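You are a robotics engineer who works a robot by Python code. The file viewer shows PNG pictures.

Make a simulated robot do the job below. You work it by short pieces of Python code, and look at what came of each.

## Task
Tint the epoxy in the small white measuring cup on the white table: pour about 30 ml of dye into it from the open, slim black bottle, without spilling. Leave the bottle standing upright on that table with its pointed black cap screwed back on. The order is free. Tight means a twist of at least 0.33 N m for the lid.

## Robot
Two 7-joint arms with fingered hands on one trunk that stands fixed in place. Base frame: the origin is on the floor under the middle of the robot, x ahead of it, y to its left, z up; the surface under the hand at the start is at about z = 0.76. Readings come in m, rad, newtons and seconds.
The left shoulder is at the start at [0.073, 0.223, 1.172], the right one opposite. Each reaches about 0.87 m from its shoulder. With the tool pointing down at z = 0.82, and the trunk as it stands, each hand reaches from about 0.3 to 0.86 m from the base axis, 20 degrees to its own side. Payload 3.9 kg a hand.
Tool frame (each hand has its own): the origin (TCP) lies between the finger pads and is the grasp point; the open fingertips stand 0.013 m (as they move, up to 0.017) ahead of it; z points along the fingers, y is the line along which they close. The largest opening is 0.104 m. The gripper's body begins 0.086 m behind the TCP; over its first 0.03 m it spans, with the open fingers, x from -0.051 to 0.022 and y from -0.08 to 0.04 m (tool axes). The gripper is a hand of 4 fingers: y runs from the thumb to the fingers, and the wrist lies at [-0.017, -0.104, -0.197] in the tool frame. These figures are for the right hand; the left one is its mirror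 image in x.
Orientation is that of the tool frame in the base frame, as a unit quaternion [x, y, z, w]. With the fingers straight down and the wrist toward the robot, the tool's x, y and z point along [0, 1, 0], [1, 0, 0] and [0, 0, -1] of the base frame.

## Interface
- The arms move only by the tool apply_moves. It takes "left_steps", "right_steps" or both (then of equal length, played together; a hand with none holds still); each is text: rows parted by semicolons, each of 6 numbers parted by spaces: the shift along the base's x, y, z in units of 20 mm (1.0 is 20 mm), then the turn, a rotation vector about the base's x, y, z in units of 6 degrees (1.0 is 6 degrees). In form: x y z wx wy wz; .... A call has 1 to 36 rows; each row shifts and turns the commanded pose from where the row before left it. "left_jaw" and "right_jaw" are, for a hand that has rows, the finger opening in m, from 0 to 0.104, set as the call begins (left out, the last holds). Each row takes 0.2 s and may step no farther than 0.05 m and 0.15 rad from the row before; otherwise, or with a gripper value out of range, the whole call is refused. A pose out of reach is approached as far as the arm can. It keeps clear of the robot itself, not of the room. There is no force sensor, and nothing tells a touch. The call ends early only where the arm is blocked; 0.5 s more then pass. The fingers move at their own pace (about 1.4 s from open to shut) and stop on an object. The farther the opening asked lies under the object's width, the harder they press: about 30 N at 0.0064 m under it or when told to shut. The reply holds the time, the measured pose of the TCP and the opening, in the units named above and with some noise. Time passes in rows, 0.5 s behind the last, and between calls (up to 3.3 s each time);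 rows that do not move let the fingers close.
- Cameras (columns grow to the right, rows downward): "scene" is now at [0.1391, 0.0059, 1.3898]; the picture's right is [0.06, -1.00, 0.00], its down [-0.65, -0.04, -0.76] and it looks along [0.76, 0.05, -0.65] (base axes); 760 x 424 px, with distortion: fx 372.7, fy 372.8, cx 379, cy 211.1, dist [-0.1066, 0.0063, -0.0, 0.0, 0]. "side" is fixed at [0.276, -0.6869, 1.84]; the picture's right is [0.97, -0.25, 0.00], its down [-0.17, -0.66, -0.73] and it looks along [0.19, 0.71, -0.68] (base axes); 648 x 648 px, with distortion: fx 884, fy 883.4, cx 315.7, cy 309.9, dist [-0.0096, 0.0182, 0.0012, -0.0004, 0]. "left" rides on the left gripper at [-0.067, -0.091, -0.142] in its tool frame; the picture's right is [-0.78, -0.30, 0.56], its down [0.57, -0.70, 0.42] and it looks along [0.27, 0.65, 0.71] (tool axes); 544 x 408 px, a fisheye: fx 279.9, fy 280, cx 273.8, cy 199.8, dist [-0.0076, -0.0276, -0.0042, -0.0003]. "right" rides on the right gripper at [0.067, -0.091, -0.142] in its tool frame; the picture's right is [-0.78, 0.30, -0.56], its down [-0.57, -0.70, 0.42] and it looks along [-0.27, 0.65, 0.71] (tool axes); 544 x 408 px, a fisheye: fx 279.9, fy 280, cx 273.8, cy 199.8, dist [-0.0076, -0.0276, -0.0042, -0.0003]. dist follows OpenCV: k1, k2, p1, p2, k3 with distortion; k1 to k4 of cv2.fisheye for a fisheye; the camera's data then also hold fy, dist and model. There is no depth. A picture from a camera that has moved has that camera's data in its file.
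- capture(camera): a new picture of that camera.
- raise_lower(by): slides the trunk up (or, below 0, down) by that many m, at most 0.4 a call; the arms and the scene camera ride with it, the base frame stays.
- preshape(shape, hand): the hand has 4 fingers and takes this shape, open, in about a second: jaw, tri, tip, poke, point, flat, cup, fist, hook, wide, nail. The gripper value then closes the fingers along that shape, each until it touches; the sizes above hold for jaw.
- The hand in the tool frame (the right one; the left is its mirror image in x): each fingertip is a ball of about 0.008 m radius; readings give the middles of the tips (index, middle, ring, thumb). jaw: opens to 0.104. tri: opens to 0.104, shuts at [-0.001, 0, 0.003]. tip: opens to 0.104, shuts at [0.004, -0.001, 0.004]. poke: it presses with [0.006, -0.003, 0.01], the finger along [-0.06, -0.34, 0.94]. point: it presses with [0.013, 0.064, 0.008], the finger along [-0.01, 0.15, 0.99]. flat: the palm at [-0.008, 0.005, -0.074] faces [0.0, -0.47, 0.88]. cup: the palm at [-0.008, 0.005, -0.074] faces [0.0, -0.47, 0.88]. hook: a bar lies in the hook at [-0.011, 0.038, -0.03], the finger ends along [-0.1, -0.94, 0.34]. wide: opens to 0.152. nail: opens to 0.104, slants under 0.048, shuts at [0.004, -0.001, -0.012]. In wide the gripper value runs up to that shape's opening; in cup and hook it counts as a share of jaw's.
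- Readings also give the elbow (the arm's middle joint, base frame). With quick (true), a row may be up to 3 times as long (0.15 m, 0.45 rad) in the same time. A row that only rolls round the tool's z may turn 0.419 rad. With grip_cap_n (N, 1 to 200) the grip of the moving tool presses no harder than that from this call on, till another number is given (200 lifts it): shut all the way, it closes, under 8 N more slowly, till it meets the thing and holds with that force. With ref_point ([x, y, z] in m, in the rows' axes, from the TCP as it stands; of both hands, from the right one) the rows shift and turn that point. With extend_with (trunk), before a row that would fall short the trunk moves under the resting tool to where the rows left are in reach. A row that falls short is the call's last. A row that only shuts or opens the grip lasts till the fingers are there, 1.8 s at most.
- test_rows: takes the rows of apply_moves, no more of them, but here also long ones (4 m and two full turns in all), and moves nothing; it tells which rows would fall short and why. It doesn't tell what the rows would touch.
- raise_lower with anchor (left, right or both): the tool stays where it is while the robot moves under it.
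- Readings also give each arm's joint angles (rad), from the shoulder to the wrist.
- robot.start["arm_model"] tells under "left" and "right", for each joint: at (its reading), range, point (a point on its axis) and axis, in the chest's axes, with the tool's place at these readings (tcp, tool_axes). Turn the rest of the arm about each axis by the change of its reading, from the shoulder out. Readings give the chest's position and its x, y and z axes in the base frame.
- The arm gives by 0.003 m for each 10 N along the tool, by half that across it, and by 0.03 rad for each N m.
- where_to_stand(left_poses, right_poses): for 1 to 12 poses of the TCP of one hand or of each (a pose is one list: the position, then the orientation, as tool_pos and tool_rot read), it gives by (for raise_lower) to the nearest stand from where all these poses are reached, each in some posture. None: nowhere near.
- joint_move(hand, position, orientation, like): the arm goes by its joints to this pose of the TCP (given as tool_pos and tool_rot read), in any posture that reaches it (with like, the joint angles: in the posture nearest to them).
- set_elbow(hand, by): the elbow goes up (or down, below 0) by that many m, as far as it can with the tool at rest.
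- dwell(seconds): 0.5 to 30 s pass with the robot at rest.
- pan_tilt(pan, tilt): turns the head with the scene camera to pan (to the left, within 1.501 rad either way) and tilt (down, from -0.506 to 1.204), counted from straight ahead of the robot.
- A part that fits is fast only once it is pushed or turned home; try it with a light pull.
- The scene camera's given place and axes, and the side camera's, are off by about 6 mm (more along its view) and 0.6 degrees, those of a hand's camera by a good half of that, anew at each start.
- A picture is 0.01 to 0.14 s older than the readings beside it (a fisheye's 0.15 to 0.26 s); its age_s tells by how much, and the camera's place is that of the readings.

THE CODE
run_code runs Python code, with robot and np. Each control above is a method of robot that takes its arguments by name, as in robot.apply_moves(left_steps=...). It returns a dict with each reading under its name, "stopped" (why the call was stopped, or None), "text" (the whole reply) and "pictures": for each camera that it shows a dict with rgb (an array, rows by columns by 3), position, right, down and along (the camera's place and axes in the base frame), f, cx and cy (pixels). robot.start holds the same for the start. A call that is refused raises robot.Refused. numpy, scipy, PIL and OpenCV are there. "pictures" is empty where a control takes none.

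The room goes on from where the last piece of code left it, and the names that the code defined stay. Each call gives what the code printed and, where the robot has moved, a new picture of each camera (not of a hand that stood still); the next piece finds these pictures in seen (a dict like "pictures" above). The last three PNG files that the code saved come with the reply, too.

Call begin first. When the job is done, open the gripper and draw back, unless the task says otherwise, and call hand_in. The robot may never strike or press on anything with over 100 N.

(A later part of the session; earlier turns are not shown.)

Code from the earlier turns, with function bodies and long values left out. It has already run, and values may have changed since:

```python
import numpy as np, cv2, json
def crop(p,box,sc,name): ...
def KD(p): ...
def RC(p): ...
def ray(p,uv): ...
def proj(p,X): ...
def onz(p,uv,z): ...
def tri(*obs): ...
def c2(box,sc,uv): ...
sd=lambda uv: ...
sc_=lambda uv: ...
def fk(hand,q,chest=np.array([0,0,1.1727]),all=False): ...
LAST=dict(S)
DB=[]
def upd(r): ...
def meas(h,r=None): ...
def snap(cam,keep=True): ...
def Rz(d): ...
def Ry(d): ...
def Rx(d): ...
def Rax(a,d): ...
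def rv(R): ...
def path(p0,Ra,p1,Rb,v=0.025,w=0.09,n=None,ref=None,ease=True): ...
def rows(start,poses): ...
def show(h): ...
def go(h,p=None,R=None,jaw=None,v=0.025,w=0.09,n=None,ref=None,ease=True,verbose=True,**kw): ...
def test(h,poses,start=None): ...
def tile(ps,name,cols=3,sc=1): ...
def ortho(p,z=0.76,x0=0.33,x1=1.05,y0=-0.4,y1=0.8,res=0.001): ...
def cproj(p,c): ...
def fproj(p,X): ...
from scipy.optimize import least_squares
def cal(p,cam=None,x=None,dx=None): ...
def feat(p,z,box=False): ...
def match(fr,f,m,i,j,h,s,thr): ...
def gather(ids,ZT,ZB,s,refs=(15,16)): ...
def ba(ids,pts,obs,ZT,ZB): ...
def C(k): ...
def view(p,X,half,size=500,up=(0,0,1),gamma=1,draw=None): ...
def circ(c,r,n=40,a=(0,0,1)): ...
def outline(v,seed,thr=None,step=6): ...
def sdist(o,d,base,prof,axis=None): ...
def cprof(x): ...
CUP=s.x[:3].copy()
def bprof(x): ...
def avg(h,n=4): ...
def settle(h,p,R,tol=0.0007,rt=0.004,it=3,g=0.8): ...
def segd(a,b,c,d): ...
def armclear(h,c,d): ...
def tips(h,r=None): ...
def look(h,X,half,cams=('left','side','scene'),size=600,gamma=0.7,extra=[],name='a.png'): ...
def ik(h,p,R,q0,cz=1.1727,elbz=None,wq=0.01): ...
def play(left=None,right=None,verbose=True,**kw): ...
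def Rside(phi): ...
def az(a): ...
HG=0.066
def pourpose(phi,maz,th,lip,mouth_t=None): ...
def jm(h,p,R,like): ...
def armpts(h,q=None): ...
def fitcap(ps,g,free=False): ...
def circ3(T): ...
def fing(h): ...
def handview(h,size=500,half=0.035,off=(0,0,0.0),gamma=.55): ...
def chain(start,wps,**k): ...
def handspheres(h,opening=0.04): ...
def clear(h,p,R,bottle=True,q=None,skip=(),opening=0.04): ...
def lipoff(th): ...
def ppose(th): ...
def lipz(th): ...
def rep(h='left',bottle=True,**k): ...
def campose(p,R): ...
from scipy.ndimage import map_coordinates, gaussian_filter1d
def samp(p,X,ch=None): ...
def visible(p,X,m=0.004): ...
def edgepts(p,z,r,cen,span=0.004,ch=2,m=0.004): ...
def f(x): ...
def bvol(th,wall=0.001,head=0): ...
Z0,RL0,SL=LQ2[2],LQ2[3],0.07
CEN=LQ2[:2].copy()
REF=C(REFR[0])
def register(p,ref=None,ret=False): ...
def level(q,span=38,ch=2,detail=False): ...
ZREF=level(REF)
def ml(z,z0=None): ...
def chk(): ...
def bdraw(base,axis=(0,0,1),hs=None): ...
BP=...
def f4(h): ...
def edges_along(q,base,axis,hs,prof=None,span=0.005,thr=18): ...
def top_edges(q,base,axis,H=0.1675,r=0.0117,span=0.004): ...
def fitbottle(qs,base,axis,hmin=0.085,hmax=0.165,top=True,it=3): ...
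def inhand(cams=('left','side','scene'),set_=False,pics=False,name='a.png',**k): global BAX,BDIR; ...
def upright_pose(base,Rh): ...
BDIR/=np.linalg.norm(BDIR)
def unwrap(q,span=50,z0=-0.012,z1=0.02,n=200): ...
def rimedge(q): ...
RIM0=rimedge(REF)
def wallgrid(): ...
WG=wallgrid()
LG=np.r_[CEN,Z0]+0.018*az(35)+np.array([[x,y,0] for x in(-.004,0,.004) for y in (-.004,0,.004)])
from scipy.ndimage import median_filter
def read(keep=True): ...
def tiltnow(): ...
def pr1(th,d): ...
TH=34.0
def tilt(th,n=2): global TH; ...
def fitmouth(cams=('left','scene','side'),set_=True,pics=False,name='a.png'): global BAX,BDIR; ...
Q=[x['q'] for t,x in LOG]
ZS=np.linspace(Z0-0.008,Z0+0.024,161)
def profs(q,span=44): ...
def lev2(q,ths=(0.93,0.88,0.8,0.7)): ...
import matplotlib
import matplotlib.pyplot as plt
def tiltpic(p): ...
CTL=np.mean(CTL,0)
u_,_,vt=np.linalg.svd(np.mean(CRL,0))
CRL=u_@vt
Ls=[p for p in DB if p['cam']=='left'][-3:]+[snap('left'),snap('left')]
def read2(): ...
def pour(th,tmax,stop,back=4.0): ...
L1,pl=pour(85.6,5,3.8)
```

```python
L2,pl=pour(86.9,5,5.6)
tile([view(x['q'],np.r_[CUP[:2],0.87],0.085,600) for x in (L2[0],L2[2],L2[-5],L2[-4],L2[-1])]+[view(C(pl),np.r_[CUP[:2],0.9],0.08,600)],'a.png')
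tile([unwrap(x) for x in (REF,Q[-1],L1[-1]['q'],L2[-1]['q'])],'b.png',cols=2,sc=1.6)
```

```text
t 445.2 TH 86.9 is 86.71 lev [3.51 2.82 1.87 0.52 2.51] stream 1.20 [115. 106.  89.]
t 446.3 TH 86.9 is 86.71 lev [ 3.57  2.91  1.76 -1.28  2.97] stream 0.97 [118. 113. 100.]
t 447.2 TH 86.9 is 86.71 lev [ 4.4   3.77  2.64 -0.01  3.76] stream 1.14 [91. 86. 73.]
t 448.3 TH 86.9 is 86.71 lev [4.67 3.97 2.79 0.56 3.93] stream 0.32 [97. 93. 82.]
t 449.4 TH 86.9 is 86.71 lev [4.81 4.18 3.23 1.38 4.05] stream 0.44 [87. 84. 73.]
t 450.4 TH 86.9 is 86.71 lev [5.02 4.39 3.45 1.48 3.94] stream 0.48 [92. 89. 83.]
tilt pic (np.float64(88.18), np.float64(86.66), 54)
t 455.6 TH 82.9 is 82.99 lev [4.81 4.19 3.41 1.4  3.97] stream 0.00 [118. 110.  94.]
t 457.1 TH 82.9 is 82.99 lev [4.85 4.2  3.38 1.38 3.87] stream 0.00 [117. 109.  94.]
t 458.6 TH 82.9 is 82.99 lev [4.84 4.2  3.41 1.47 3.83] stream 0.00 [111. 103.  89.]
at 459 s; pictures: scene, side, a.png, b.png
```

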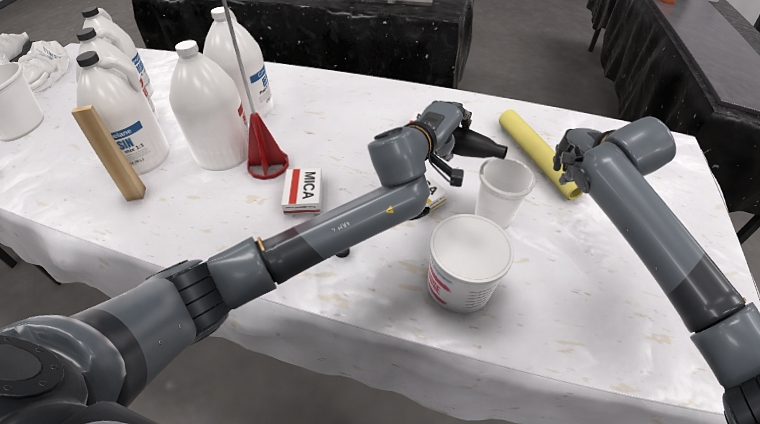

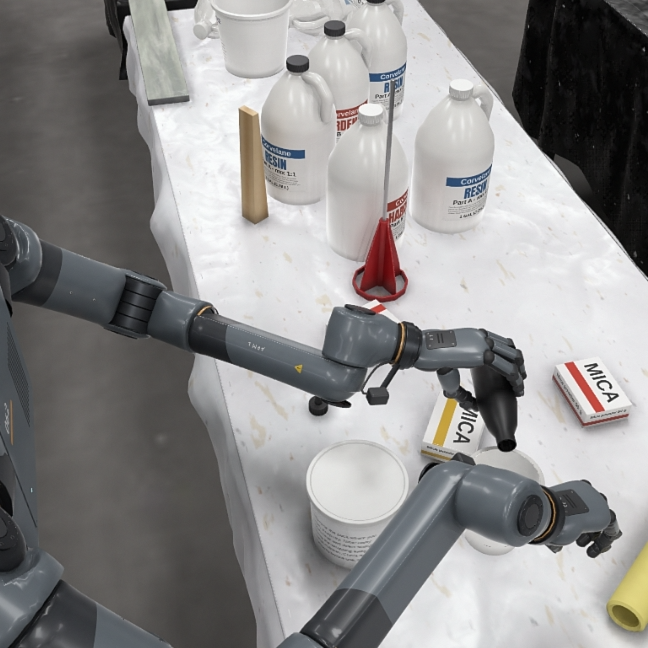

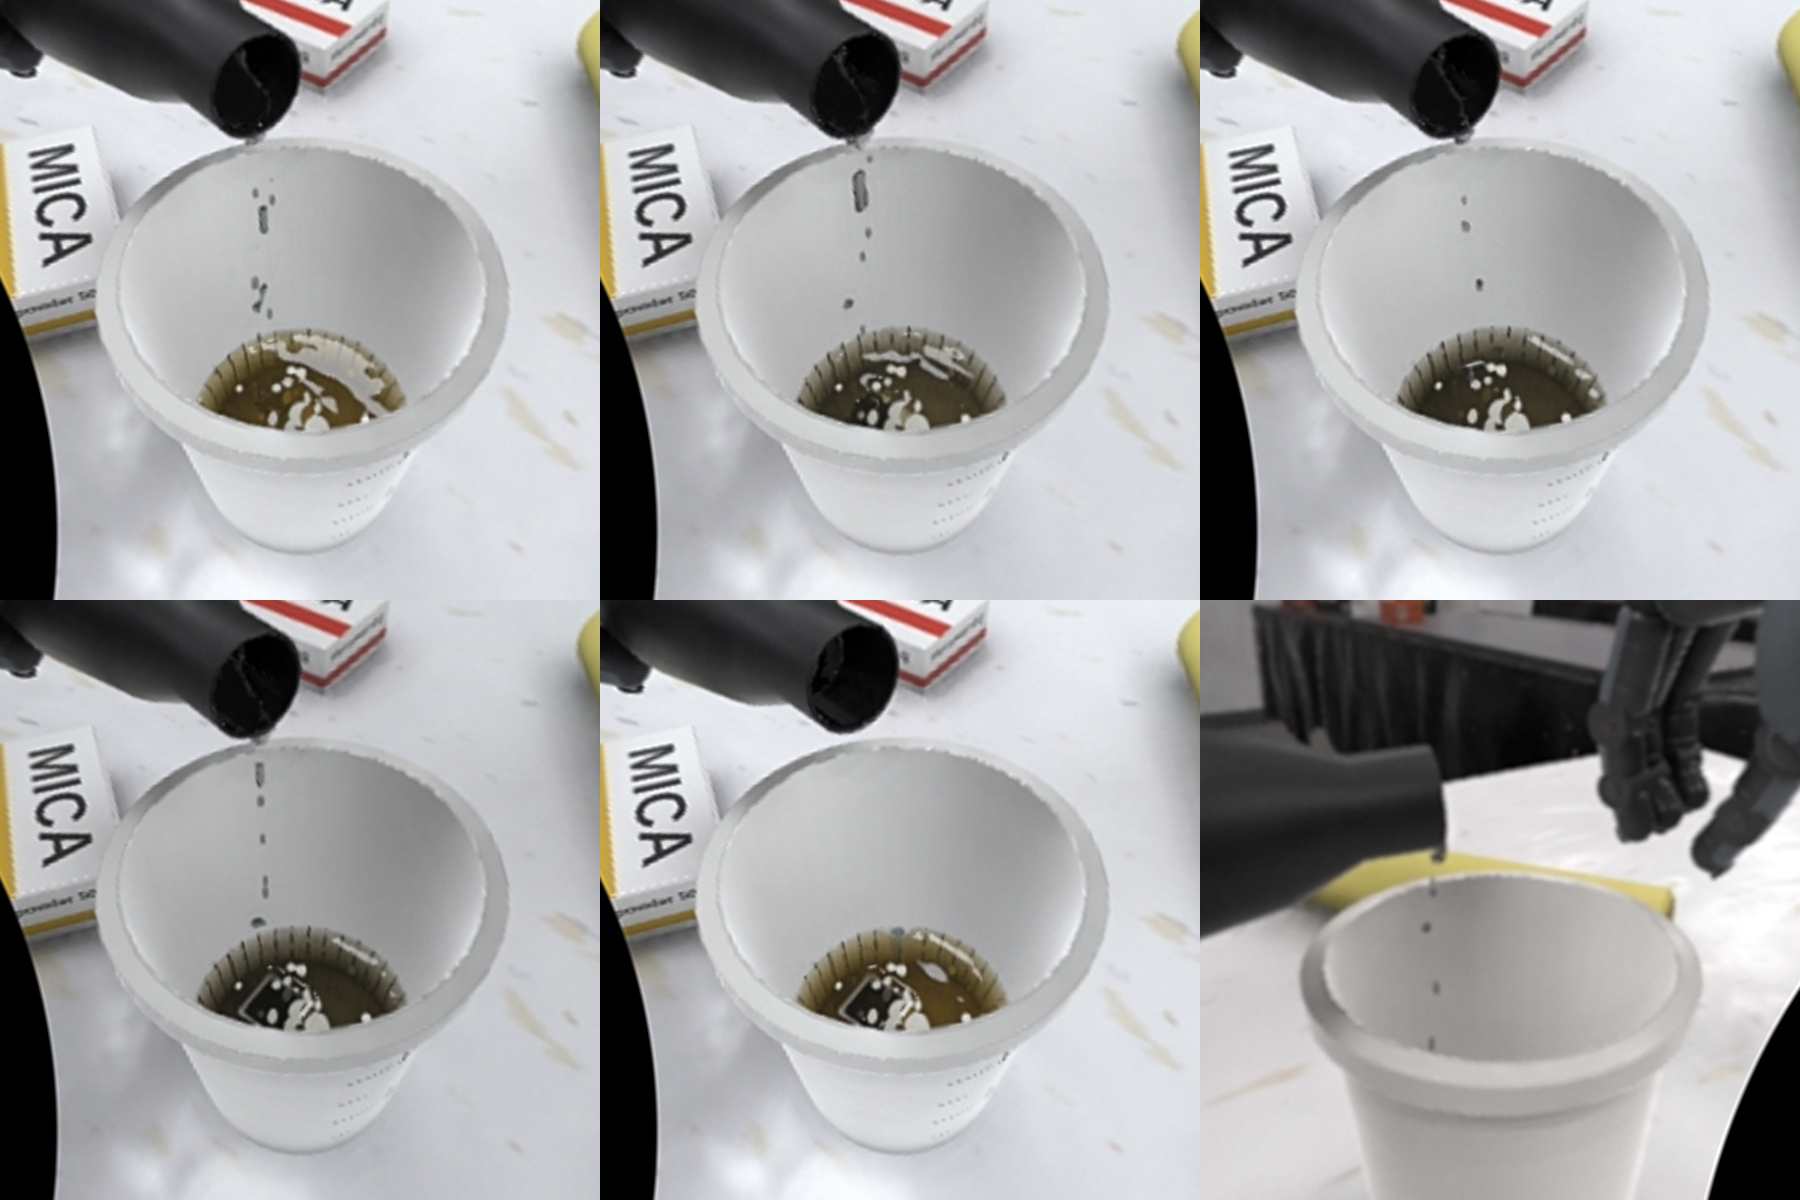

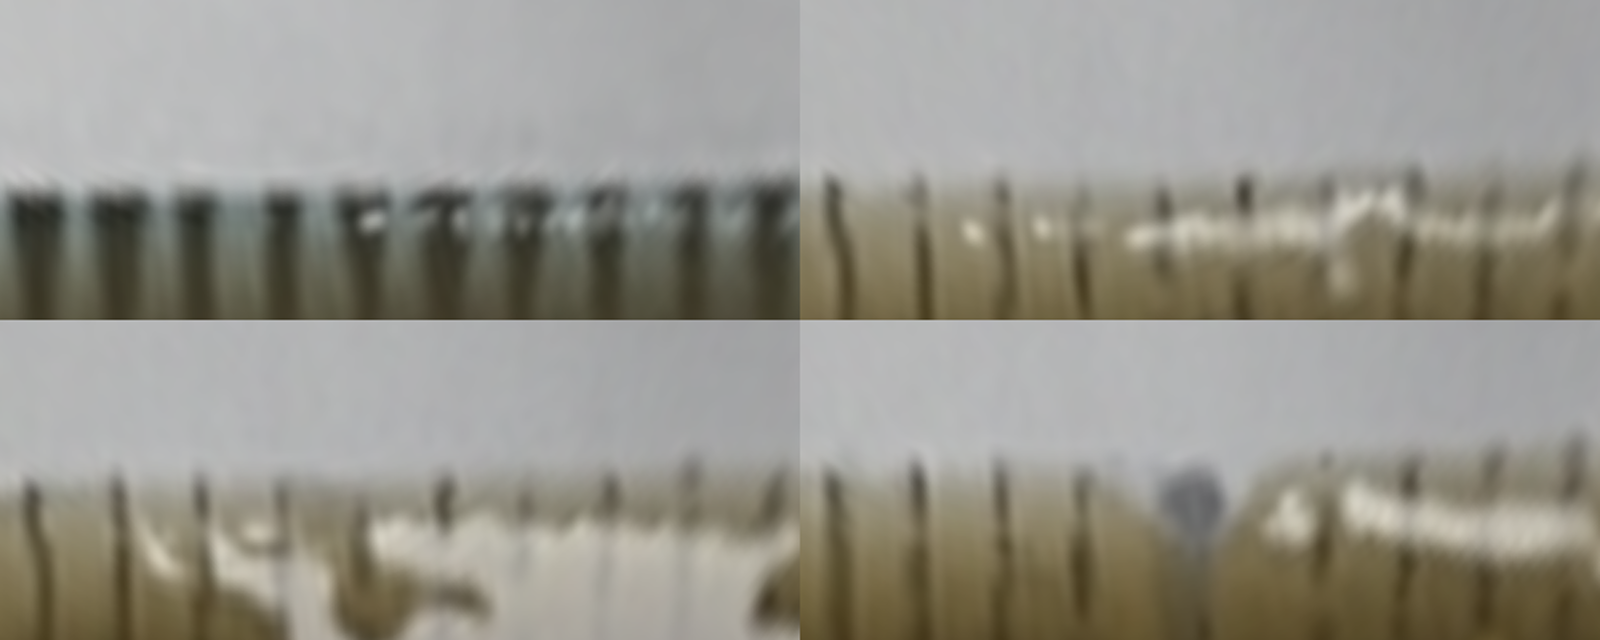

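```python
tilt(70,8)
L3=[]
for s_ in (2,10,20):
    upd(robot.dwell(seconds=s_)); L3.append(read2())
pl=snap('left'); print(tiltpic(pl)); f4('left')
tile([view(q,np.r_[CEN,Z0]+0.02*az(35),0.05,600) for q in (REF,Q[-1],L1[-1]['q'],L2[-4]['q'],L2[-1]['q'],L3[-1]['q'])],'a.png')
crop(pl,(0,0,544,408),2.4,'b.png')
```

```text
t 462.6 TH 70.0 is 69.94 lev [4.9  4.31 3.52 1.57 3.89] stream 0.00 [118. 110.  96.]
t 472.6 TH 70.0 is 69.94 lev [4.98 4.39 3.59 1.75 4.05] stream 0.00 [113. 106.  92.]
t 492.6 TH 70.0 is 69.94 lev [4.88 4.32 3.57 1.6  4.16] stream 0.00 [118. 110.  96.]
(np.float64(71.0), np.float64(70.04), 52)
492.6 w 0.0437 [[-0.0105, 0.0289, 0.0033], [0.0106, 0.0306, 0.0044], [0.0311, 0.0317, -0.0007], [0.0004, -0.0318, 0.0034]]
at 493 s; pictures: scene, left, side, a.png, b.png
```

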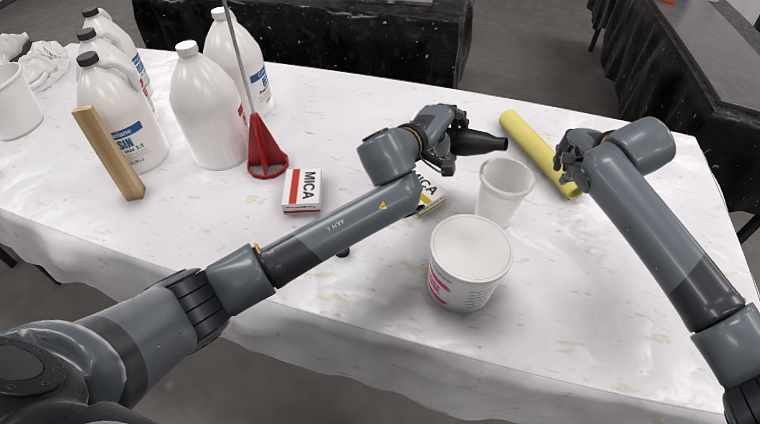

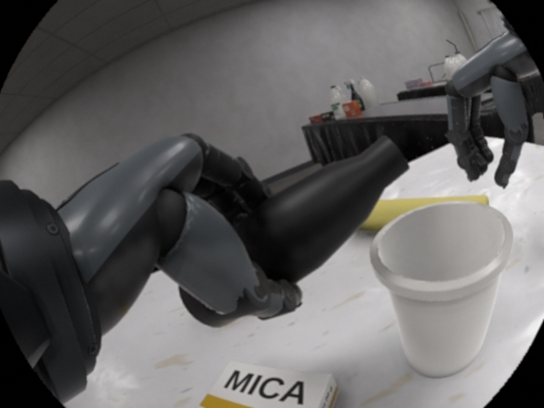

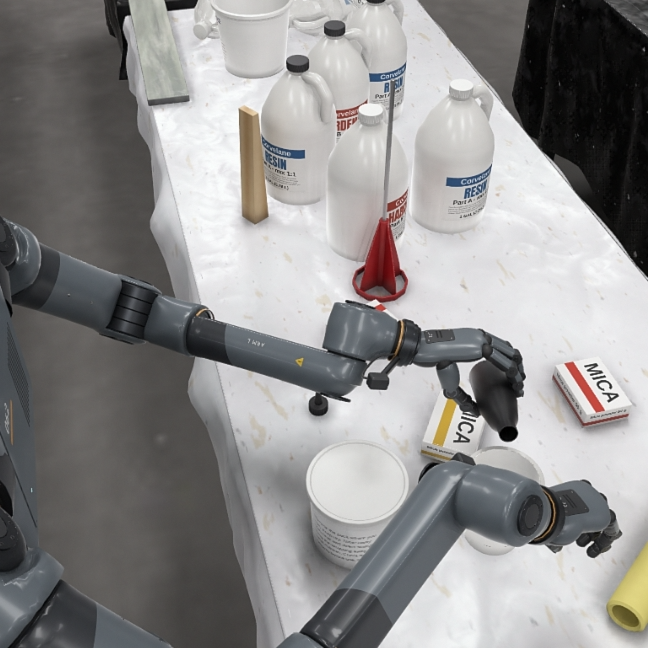

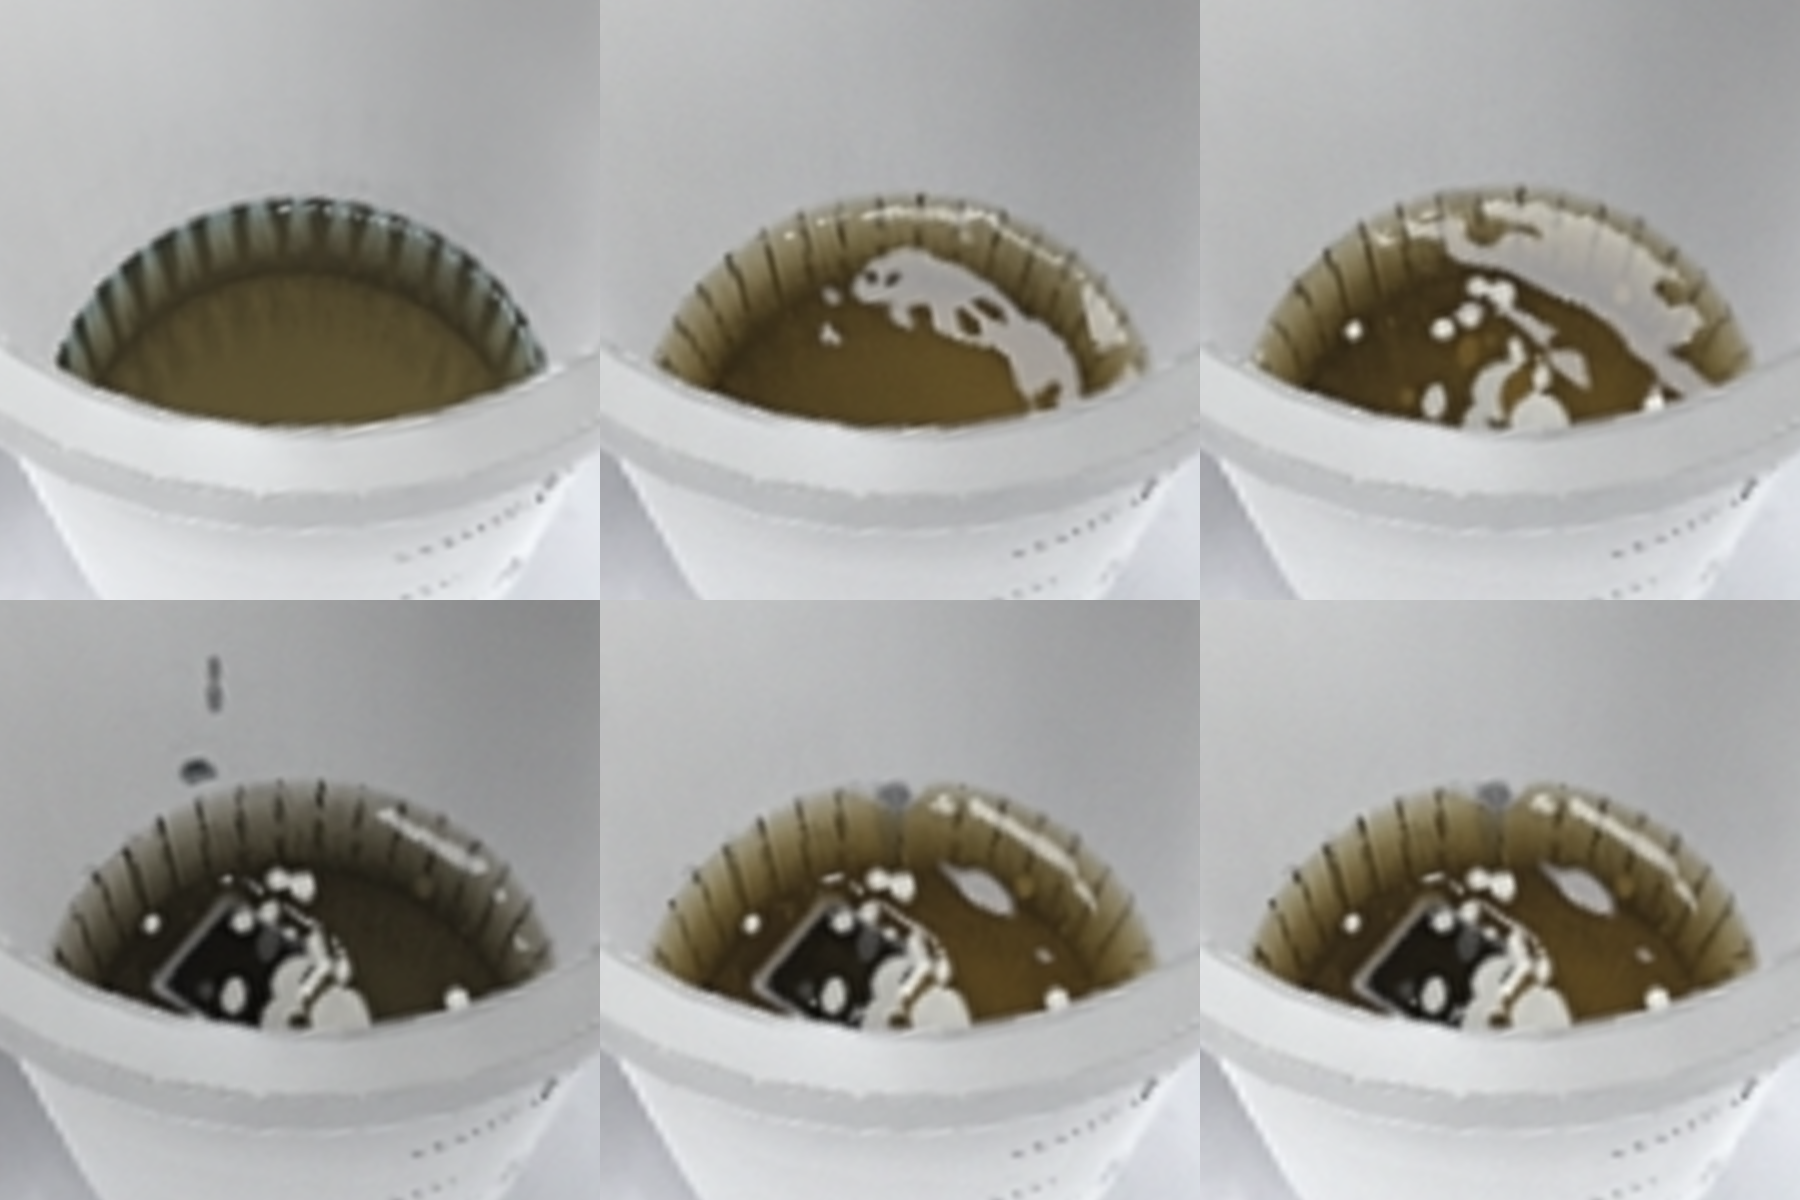

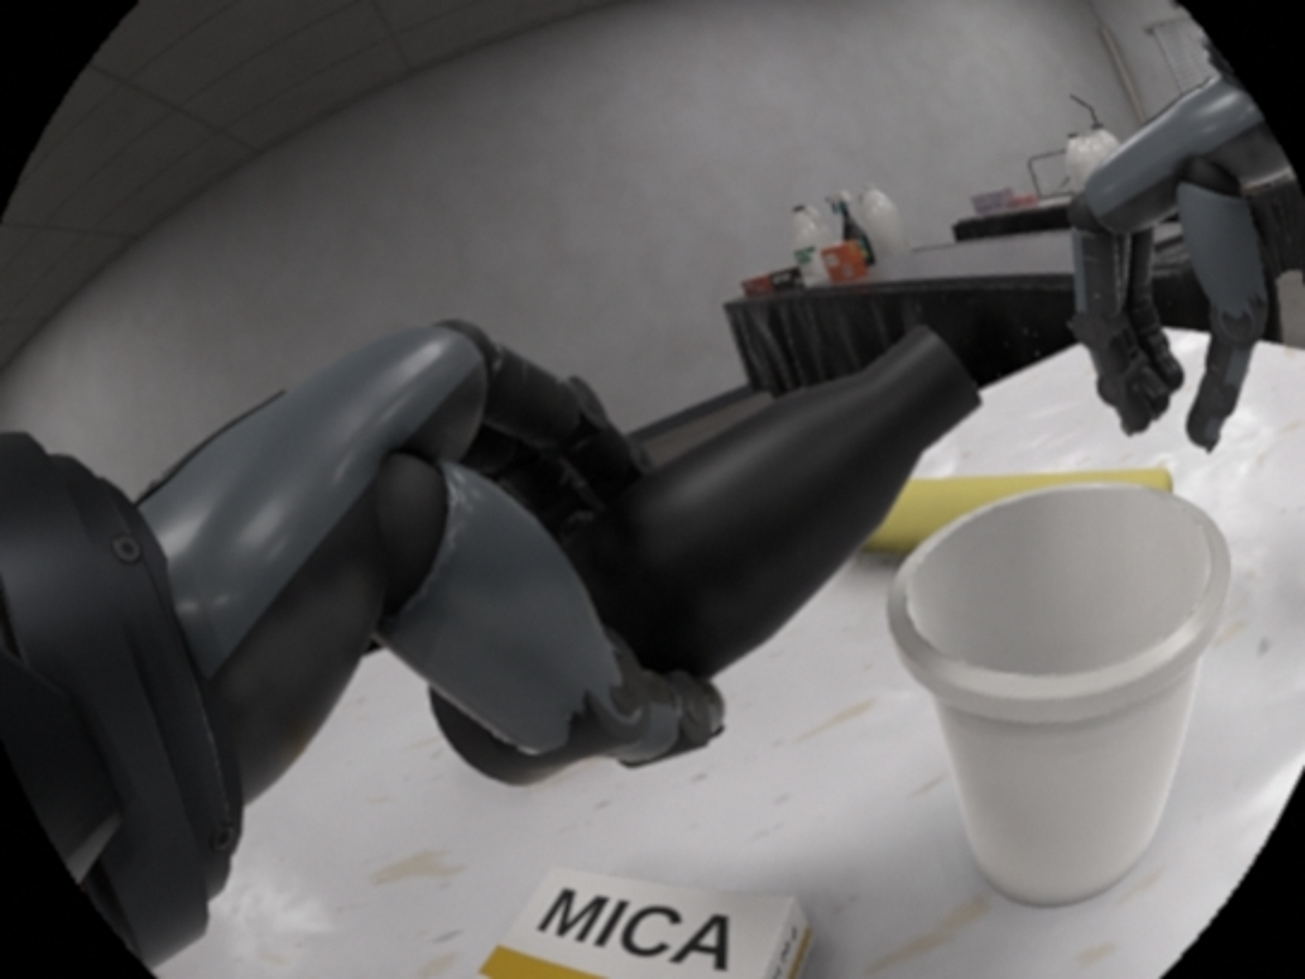

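```python
def plane(q,z,res=0.0002,half=0.042):
    dz=1.45*(rimedge(q)-RIM0); d=CEN-REF['position'][:2]; d/=np.linalg.norm(d); e=np.array([d[1],-d[0]])
    s=np.arange(half,-0.005,-res); t=np.arange(-half,half,res)
    X=np.zeros((len(s),len(t),3)); X[...,:2]=CEN+s[:,None,None]*d+t[None,:,None]*e; X[...,2]=z-dz
    uv=fproj(q,X).astype(np.float32); return cv2.remap(q['rgb'],uv[...,0],uv[...,1],cv2.INTER_CUBIC)
allq=[x['q'] for x in L1+L2+L3]
ref=plane(L3[-1]['q'],Z0+0.004)
tile([plane(L1[0]['q'],Z0+0.004),plane(L1[-1]['q'],Z0+0.004),plane(L2[0]['q'],Z0+0.004),ref],'a.png',cols=2,sc=2)
def blobs(q,seeds,z):
    im=plane(q,z)[...,2].astype(np.float32); im=cv2.GaussianBlur(im,(0,0),2.5); out=[]
    for (x,y) in seeds:
        w=im[y-14:y+24,x-9:x+10]; i,j=np.unravel_index(np.argmax(w),w.shape); cy,cx=y-14+i,x-9+j
        w=im[cy-10:cy+11,cx-10:cx+11]; m=np.clip(w-(w.max()+w.min())/2,0,None); yy,xx=np.mgrid[-10:11,-10:11]
        out.append((cx+(m*xx).sum()/m.sum(),cy+(m*yy).sum()/m.sum()))
    return np.array(out)
im=cv2.GaussianBlur(ref[...,2].astype(np.float32),(0,0),3); mx=cv2.dilate(im,np.ones((15,15))); ys,xs=np.where((im==mx)&(im>120)); print(list(zip(xs,ys)))
for nm,q in [('ref',REF),('c0',Q[-1]),('c0',Q[-2]),('c1',L1[-1]['q']),('c1',L1[-2]['q']),('c2',L2[-1]['q']),('c2',L3[-1]['q'])]:
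    g=profs(q,60); row=[]
    for a,b in [(0,20),(20,40),(40,60),(60,80),(80,100),(100,121)]:
        m=np.mean(g[:,a:b],1); k=np.where(m<0.9)[0][-1]; row.append((ZS[k]+0.0002*(0.9-m[k])/(m[k+1]-m[k])-ZREF)*1000)
    print(nm,np.round(row,2))
```

```text
[(np.int64(13), np.int64(0)), (np.int64(80), np.int64(0)), (np.int64(109), np.int64(0)), (np.int64(130), np.int64(0)), (np.int64(139), np.int64(0)), (np.int64(162), np.int64(0)), (np.int64(183), np.int64(0)), (np.int64(198), np.int64(0)), (np.int64(224), np.int64(0)), (np.int64(277), np.int64(0)), (np.int64(316), np.int64(0)), (np.int64(368), np.int64(0)), (np.int64(419), np.int64(5)), (np.int64(298), np.int64(9)), (np.int64(0), np.int64(10)), (np.int64(31), np.int64(16)), (np.int64(76), np.int64(16)), (np.int64(404), np.int64(16)), (np.int64(106), np.int64(22)), (np.int64(0), np.int64(23)), (np.int64(378), np.int64(23)), (np.int64(247), np.int64(27)), (np.int64(366), np.int64(27)), (np.int64(64), np.int64(29)), (np.int64(279), np.int64(33)), (np.int64(343), np.int64(34)), (np.int64(86), np.int64(36)), (np.int64(42), np.int64(42)), (np.int64(63), np.int64(43)), (np.int64(391), np.int64(44)), (np.int64(304), np.int64(50)), (np.int64(14), np.int64(57)), (np.int64(58), np.int64(60)), (np.int64(372), np.int64(61)), (np.int64(27), np.int64(67)), (np.int64(46), np.int64(67)), (np.int64(333), np.int64(73)), (np.int64(0), np.int64(76)), (np.int64(419), np.int64(79)), (np.int64(35), np.int64(82)), (np.int64(0), np.int64(92)), (np.int64(195), np.int64(104)), (np.int64(0), np.int64(107)), (np.int64(214), np.int64(109)), (np.int64(273), np.int64(114)), (np.int64(362), np.int64(114)), (np.int64(290), np.int64(123)), (np.int64(186), np.int64(135)), (np.int64(419), np.int64(135)), (np.int64(166), np.int64(143)), (np.int64(92), np.int64(144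)), (np.int64(0), np.int64(149)), (np.int64(204), np.int64(154)), (np.int64(225), np.int64(169)), (np.int64(229), np.int64(183)), (np.int64(245), np.int64(187)), (np.int64(199), np.int64(197)), (np.int64(7), np.int64(202)), (np.int64(215), np.int64(204)), (np.int64(160), np.int64(208)), (np.int64(412), np.int64(209)), (np.int64(336), np.int64(214)), (np.int64(250), np.int64(216)), (np.int64(416), np.int64(218)), (np.int64(405), np.int64(220)), (np.int64(231), np.int64(222)), (np.int64(52), np.int64(223)), (np.int64(387), np.int64(224)), (np.int64(66), np.int64(229)), (np.int64(369), np.int64(231)), (np.int64(131), np.int64(234)), (np.int64(323), np.int64(234)), (np.int64(353), np.int64(234))]
ref [2.17 1.38 1.28 1.08 0.93 0.99]
c0 [2.59 1.72 1.23 0.7  0.65 0.78]
c0 [2.45 1.64 1.3  0.72 0.63 0.83]
c1 [4.09 3.7  3.21 2.84 2.72 2.53]
c1 [4.12 3.7  3.18 2.83 2.72 2.54]
c2 [6.71 5.86 4.64 4.03 4.28 4.45]
c2 [7.03 5.92 4.72 4.04 4.41 4.4 ]
at 493 s; pictures: a.png
```

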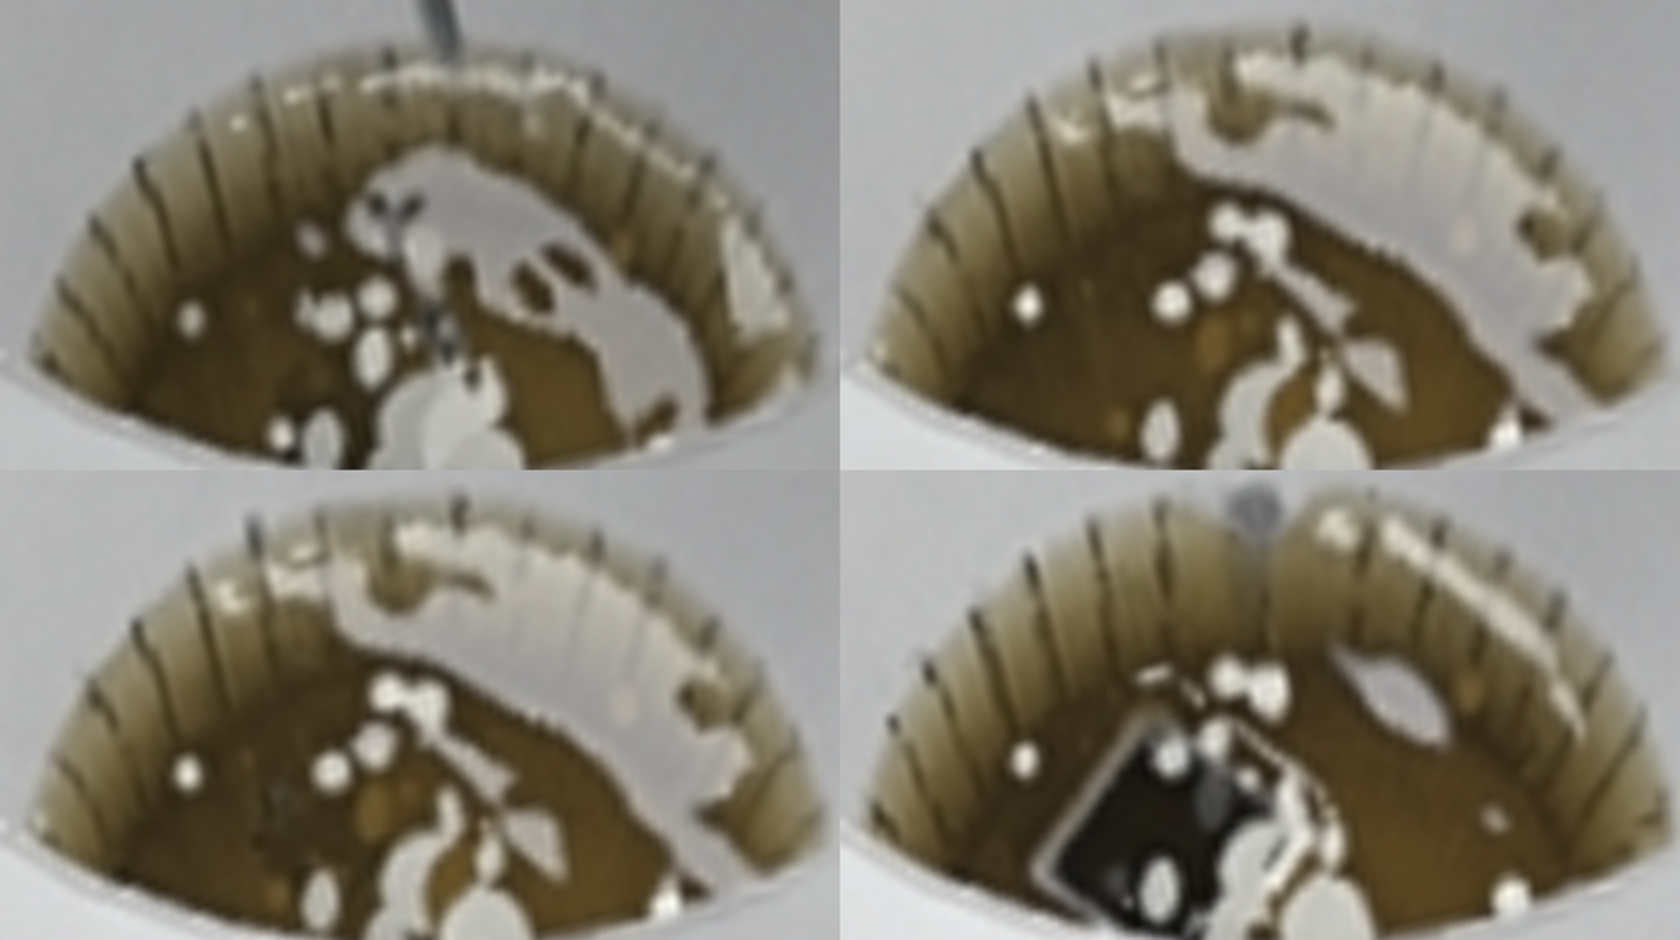

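```python
d_=CEN-REF['position'][:2]; d_/=np.linalg.norm(d_); e_=np.array([d_[1],-d_[0]])
seeds=[(92,144),(166,143),(195,104),(214,109),(160,208),(336,214)]
ZP=Z0+0.004
def blobz(q):
    B=blobs(q,seeds,ZP); X=np.c_[CEN+(0.042-B[:,1:2]*0.0002)*d_+(-0.042+B[:,0:1]*0.0002)*e_,np.full(len(B),ZP)]
    return X
XR=blobz(L3[-1]['q']); cam=REF['position']; rho=(XR[:,:2]-cam[:2])@d_
names=['p1']*6+['c1']*3+['p2']*6+['c2']*6
for nm,q in zip(names,allq):
    try:
        X=blobz(q); ds=(X-XR)[:,:2]@d_; dl=(X-XR)[:,:2]@e_
        print(nm,'dz',np.round(ds*(cam[2]-ZP)/rho*1000,2),'lat',np.round(dl*1000,2),'rim',round((rimedge(q)-RIM0)*1000,2))
    except Exception as ex: print(nm,ex)
```

```text
p1 dz [-5.23 -5.7  -6.02 -4.82 -4.33 -3.73] lat [ 0.66 -0.06  2.33 -0.58  0.27 -0.81] rim -0.35
p1 dz [-4.46 -4.87 -3.86 -4.06 -3.18 -3.51] lat [ 0.53  0.15 -0.25 -0.44  0.25 -0.9 ] rim -0.41
p1 dz [-4.49 -5.01 -4.89 -3.89 -4.49 -3.5 ] lat [ 0.53 -0.14 -0.41 -1.78  0.18 -0.92] rim -0.42
p1 dz [-3.19 -3.3  -2.47 -2.85 -2.86 -1.73] lat [ 0.39 -0.05  0.03 -0.28  0.12 -0.66] rim -0.31
p1 dz [-3.28 -2.72 -4.33 -3.25 -2.93 -2.34] lat [ 0.42  0.23  2.27  0.12  0.15 -0.59] rim -0.47
p1 dz [-2.13 -2.41 -2.24 -2.25 -2.38 -1.73] lat [ 0.2  -0.06 -0.18 -0.24  0.33 -0.49] rim -0.43
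c1 dz [-2.62 -2.85 -2.69 -2.76 -2.72 -1.72] lat [ 0.35 -0.02  0.03 -0.1   0.1  -0.45] rim -0.44
c1 dz [-2.65 -2.84 -2.68 -2.79 -2.89 -1.66] lat [ 0.32 -0.05 -0.   -0.13  0.06 -0.54] rim -0.46
c1 dz [-2.65 -2.87 -2.68 -2.79 -2.9  -1.7 ] lat [ 0.33 -0.03  0.01 -0.12  0.08 -0.53] rim -0.49
p2 dz [-2.47 -2.76 -2.59 -2.59 -2.57 -1.66] lat [ 0.3  -0.03 -0.03 -0.25  0.1  -0.45] rim -0.47
p2 dz [-1.4  -1.4  -1.88 -1.18 -1.22 -1.14] lat [ 0.13 -0.1  -0.24 -0.11  0.05 -0.29] rim -0.41
p2 dz [-1.38 -1.45 -1.38 -1.11 -0.72 -1.16] lat [ 0.09 -0.13 -0.12 -0.3   0.05 -0.32] rim -0.37
p2 dz [-0.1  -0.63  0.54 -0.15 -0.59  0.19] lat [-0.08 -0.22 -0.39 -0.04 -0.1  -0.08] rim -0.39
p2 dz [-0.19 -0.07 -0.02 -0.11 -1.64  0.22] lat [-0.05 -0.4  -0.25 -0.03 -0.11 -0.05] rim -0.38
p2 dz [-0.11 -0.05  0.01 -0.04  0.    0.29] lat [-0.07 -0.05 -0.17 -0.03 -0.04 -0.07] rim -0.34
c2 dz [-0.14 -0.11 -0.04 -0.04 -0.28  0.22] lat [-0.09 -0.08 -0.14 -0.05 -0.08 -0.05] rim -0.26
c2 dz [-0.09 -0.06 -0.01 -0.13 -0.09 -0.03] lat [-0.07 -0.05 -0.14 -0.03 -0.08 -0.05] rim -0.35
c2 dz [-0.08 -0.04  0.02 -0.02 -0.45 -0.05] lat [-0.06 -0.04 -0.16 -0.11 -0.07 -0.03] rim -0.31
c2 dz [-0.05  0.02 -0.02 -0.04 -0.01 -0.03] lat [-0.01  0.01  0.01  0.08 -0.01  0.03] rim -0.38
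c2 dz [-0.    0.05  0.01 -0.01  0.01  0.2 ] lat [-0.    0.01  0.01  0.08  0.01  0.04] rim -0.37
c2 dz [0. 0. 0. 0. 0. 0.] lat [0. 0. 0. 0. 0. 0.] rim -0.4
at 493 s; pictures: none, as the robot has not moved
```

```python
tilt(82.9,10); upd(robot.dwell(seconds=0.6))
tp=[tiltpic(snap('left')) for i in range(3)]; print(tp)
off=np.mean([t[0]-t[1] for t in tp])-1.45; print('drift',off)
assert abs(off)<1.5
b,a=fitmouth(set_=False)
L4,pl=pour(87.45-off,4.5,5.7)
for x in L4:
    X=blobz(x['q']); print(np.round((X-XR)[:,:2]@d_*(cam[2]-ZP)/rho*1000,2))
def sectors(q):
    g=profs(q,60); row=[]
    for a,b in [(0,20),(20,40),(40,60),(60,80),(80,100),(100,121)]:
        m=np.mean(g[:,a:b],1); k=np.where(m<0.9)[0][-1]; row.append((ZS[k]+0.0002*(0.9-m[k])/(m[k+1]-m[k])-ZREF)*1000)
    return np.round(row,2)
print(sectors(L4[-1]['q']),sectors(L4[-2]['q']))
tile([view(x['q'],np.r_[CUP[:2],0.87],0.085,600) for x in (L4[0],L4[1],L4[2],L4[-4],L4[-1])]+[view(C(pl),np.r_[CUP[:2],0.9],0.08,600)],'a.png')
tile([plane(q,Z0+0.004) for q in (Q[-1],L1[-1]['q'],L3[-1]['q'],L4[-1]['q'])],'b.png',cols=2,sc=2)
```

```text
[(np.float64(83.98), np.float64(82.64), 54), (np.float64(83.98), np.float64(82.64), 54), (np.float64(83.98), np.float64(82.64), 54)]
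drift -0.10999999999999654
in hand [-0.0003 -0.0004 -0.001 ] [-0.9988  0.005  -0.0477] tilt 82.82 mouth [ 0.7047 -0.056   0.9321] [42, 58, 54]
t 497.5 TH 87.6 is 87.39 lev [4.95 4.25 3.74 1.75 3.81] stream 0.62 [117. 109.  94.]
t 498.5 TH 87.6 is 87.36 lev [4.86 4.29 3.61 1.65 4.09] stream 0.95 [111. 103.  89.]
t 499.5 TH 87.6 is 87.36 lev [5.73 5.12 4.19 2.33 4.97] stream 0.44 [86. 84. 73.]
t 500.6 TH 87.6 is 87.36 lev [6.01 5.43 4.42 2.79 5.04] stream 0.14 [91. 89. 83.]
t 501.6 TH 87.6 is 87.36 lev [5.9  5.37 4.44 2.64 5.33] stream 0.33 [98. 97. 93.]
t 502.6 TH 87.6 is 87.36 lev [5.9  5.34 4.43 2.8  5.27] stream 0.18 [68. 66. 58.]
tilt pic (np.float64(88.89), np.float64(87.46), 52)
t 507.7 TH 83.6 is 83.65 lev [5.96 5.39 4.59 3.2  5.12] stream 0.00 [104. 103.  98.]
t 509.2 TH 83.6 is 83.65 lev [6.06 5.5  4.66 3.32 5.32] stream 0.00 [95. 94. 89.]
t 510.7 TH 83.6 is 83.65 lev [5.98 5.44 4.6  3.28 5.09] stream 0.00 [98. 97. 92.]
[-0.17 -0.09 -0.1  -0.11 -0.26 -0.02]
[-0.06 -0.04  0.01 -0.06 -0.46  0.23]
[0.73 0.67 1.08 0.72 1.28 0.99]
[ 1.81  1.99  1.6   1.65 -0.15  2.15]
[1.84 1.87 2.05 1.83 0.1  2.17]
[ 1.85  1.28  2.08  1.88 -0.14  2.19]
[1.88 1.85 2.06 1.89 0.1  2.24]
[1.9  1.91 2.14 1.96 0.07 2.26]
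[1.86 1.87 2.09 1.9  1.74 2.21]
[8.01 6.54 5.38 5.45 5.42 5.75] [8.12 6.61 5.48 5.54 5.49 5.8 ]
at 511 s; pictures: scene, left, side, a.png, b.png
```

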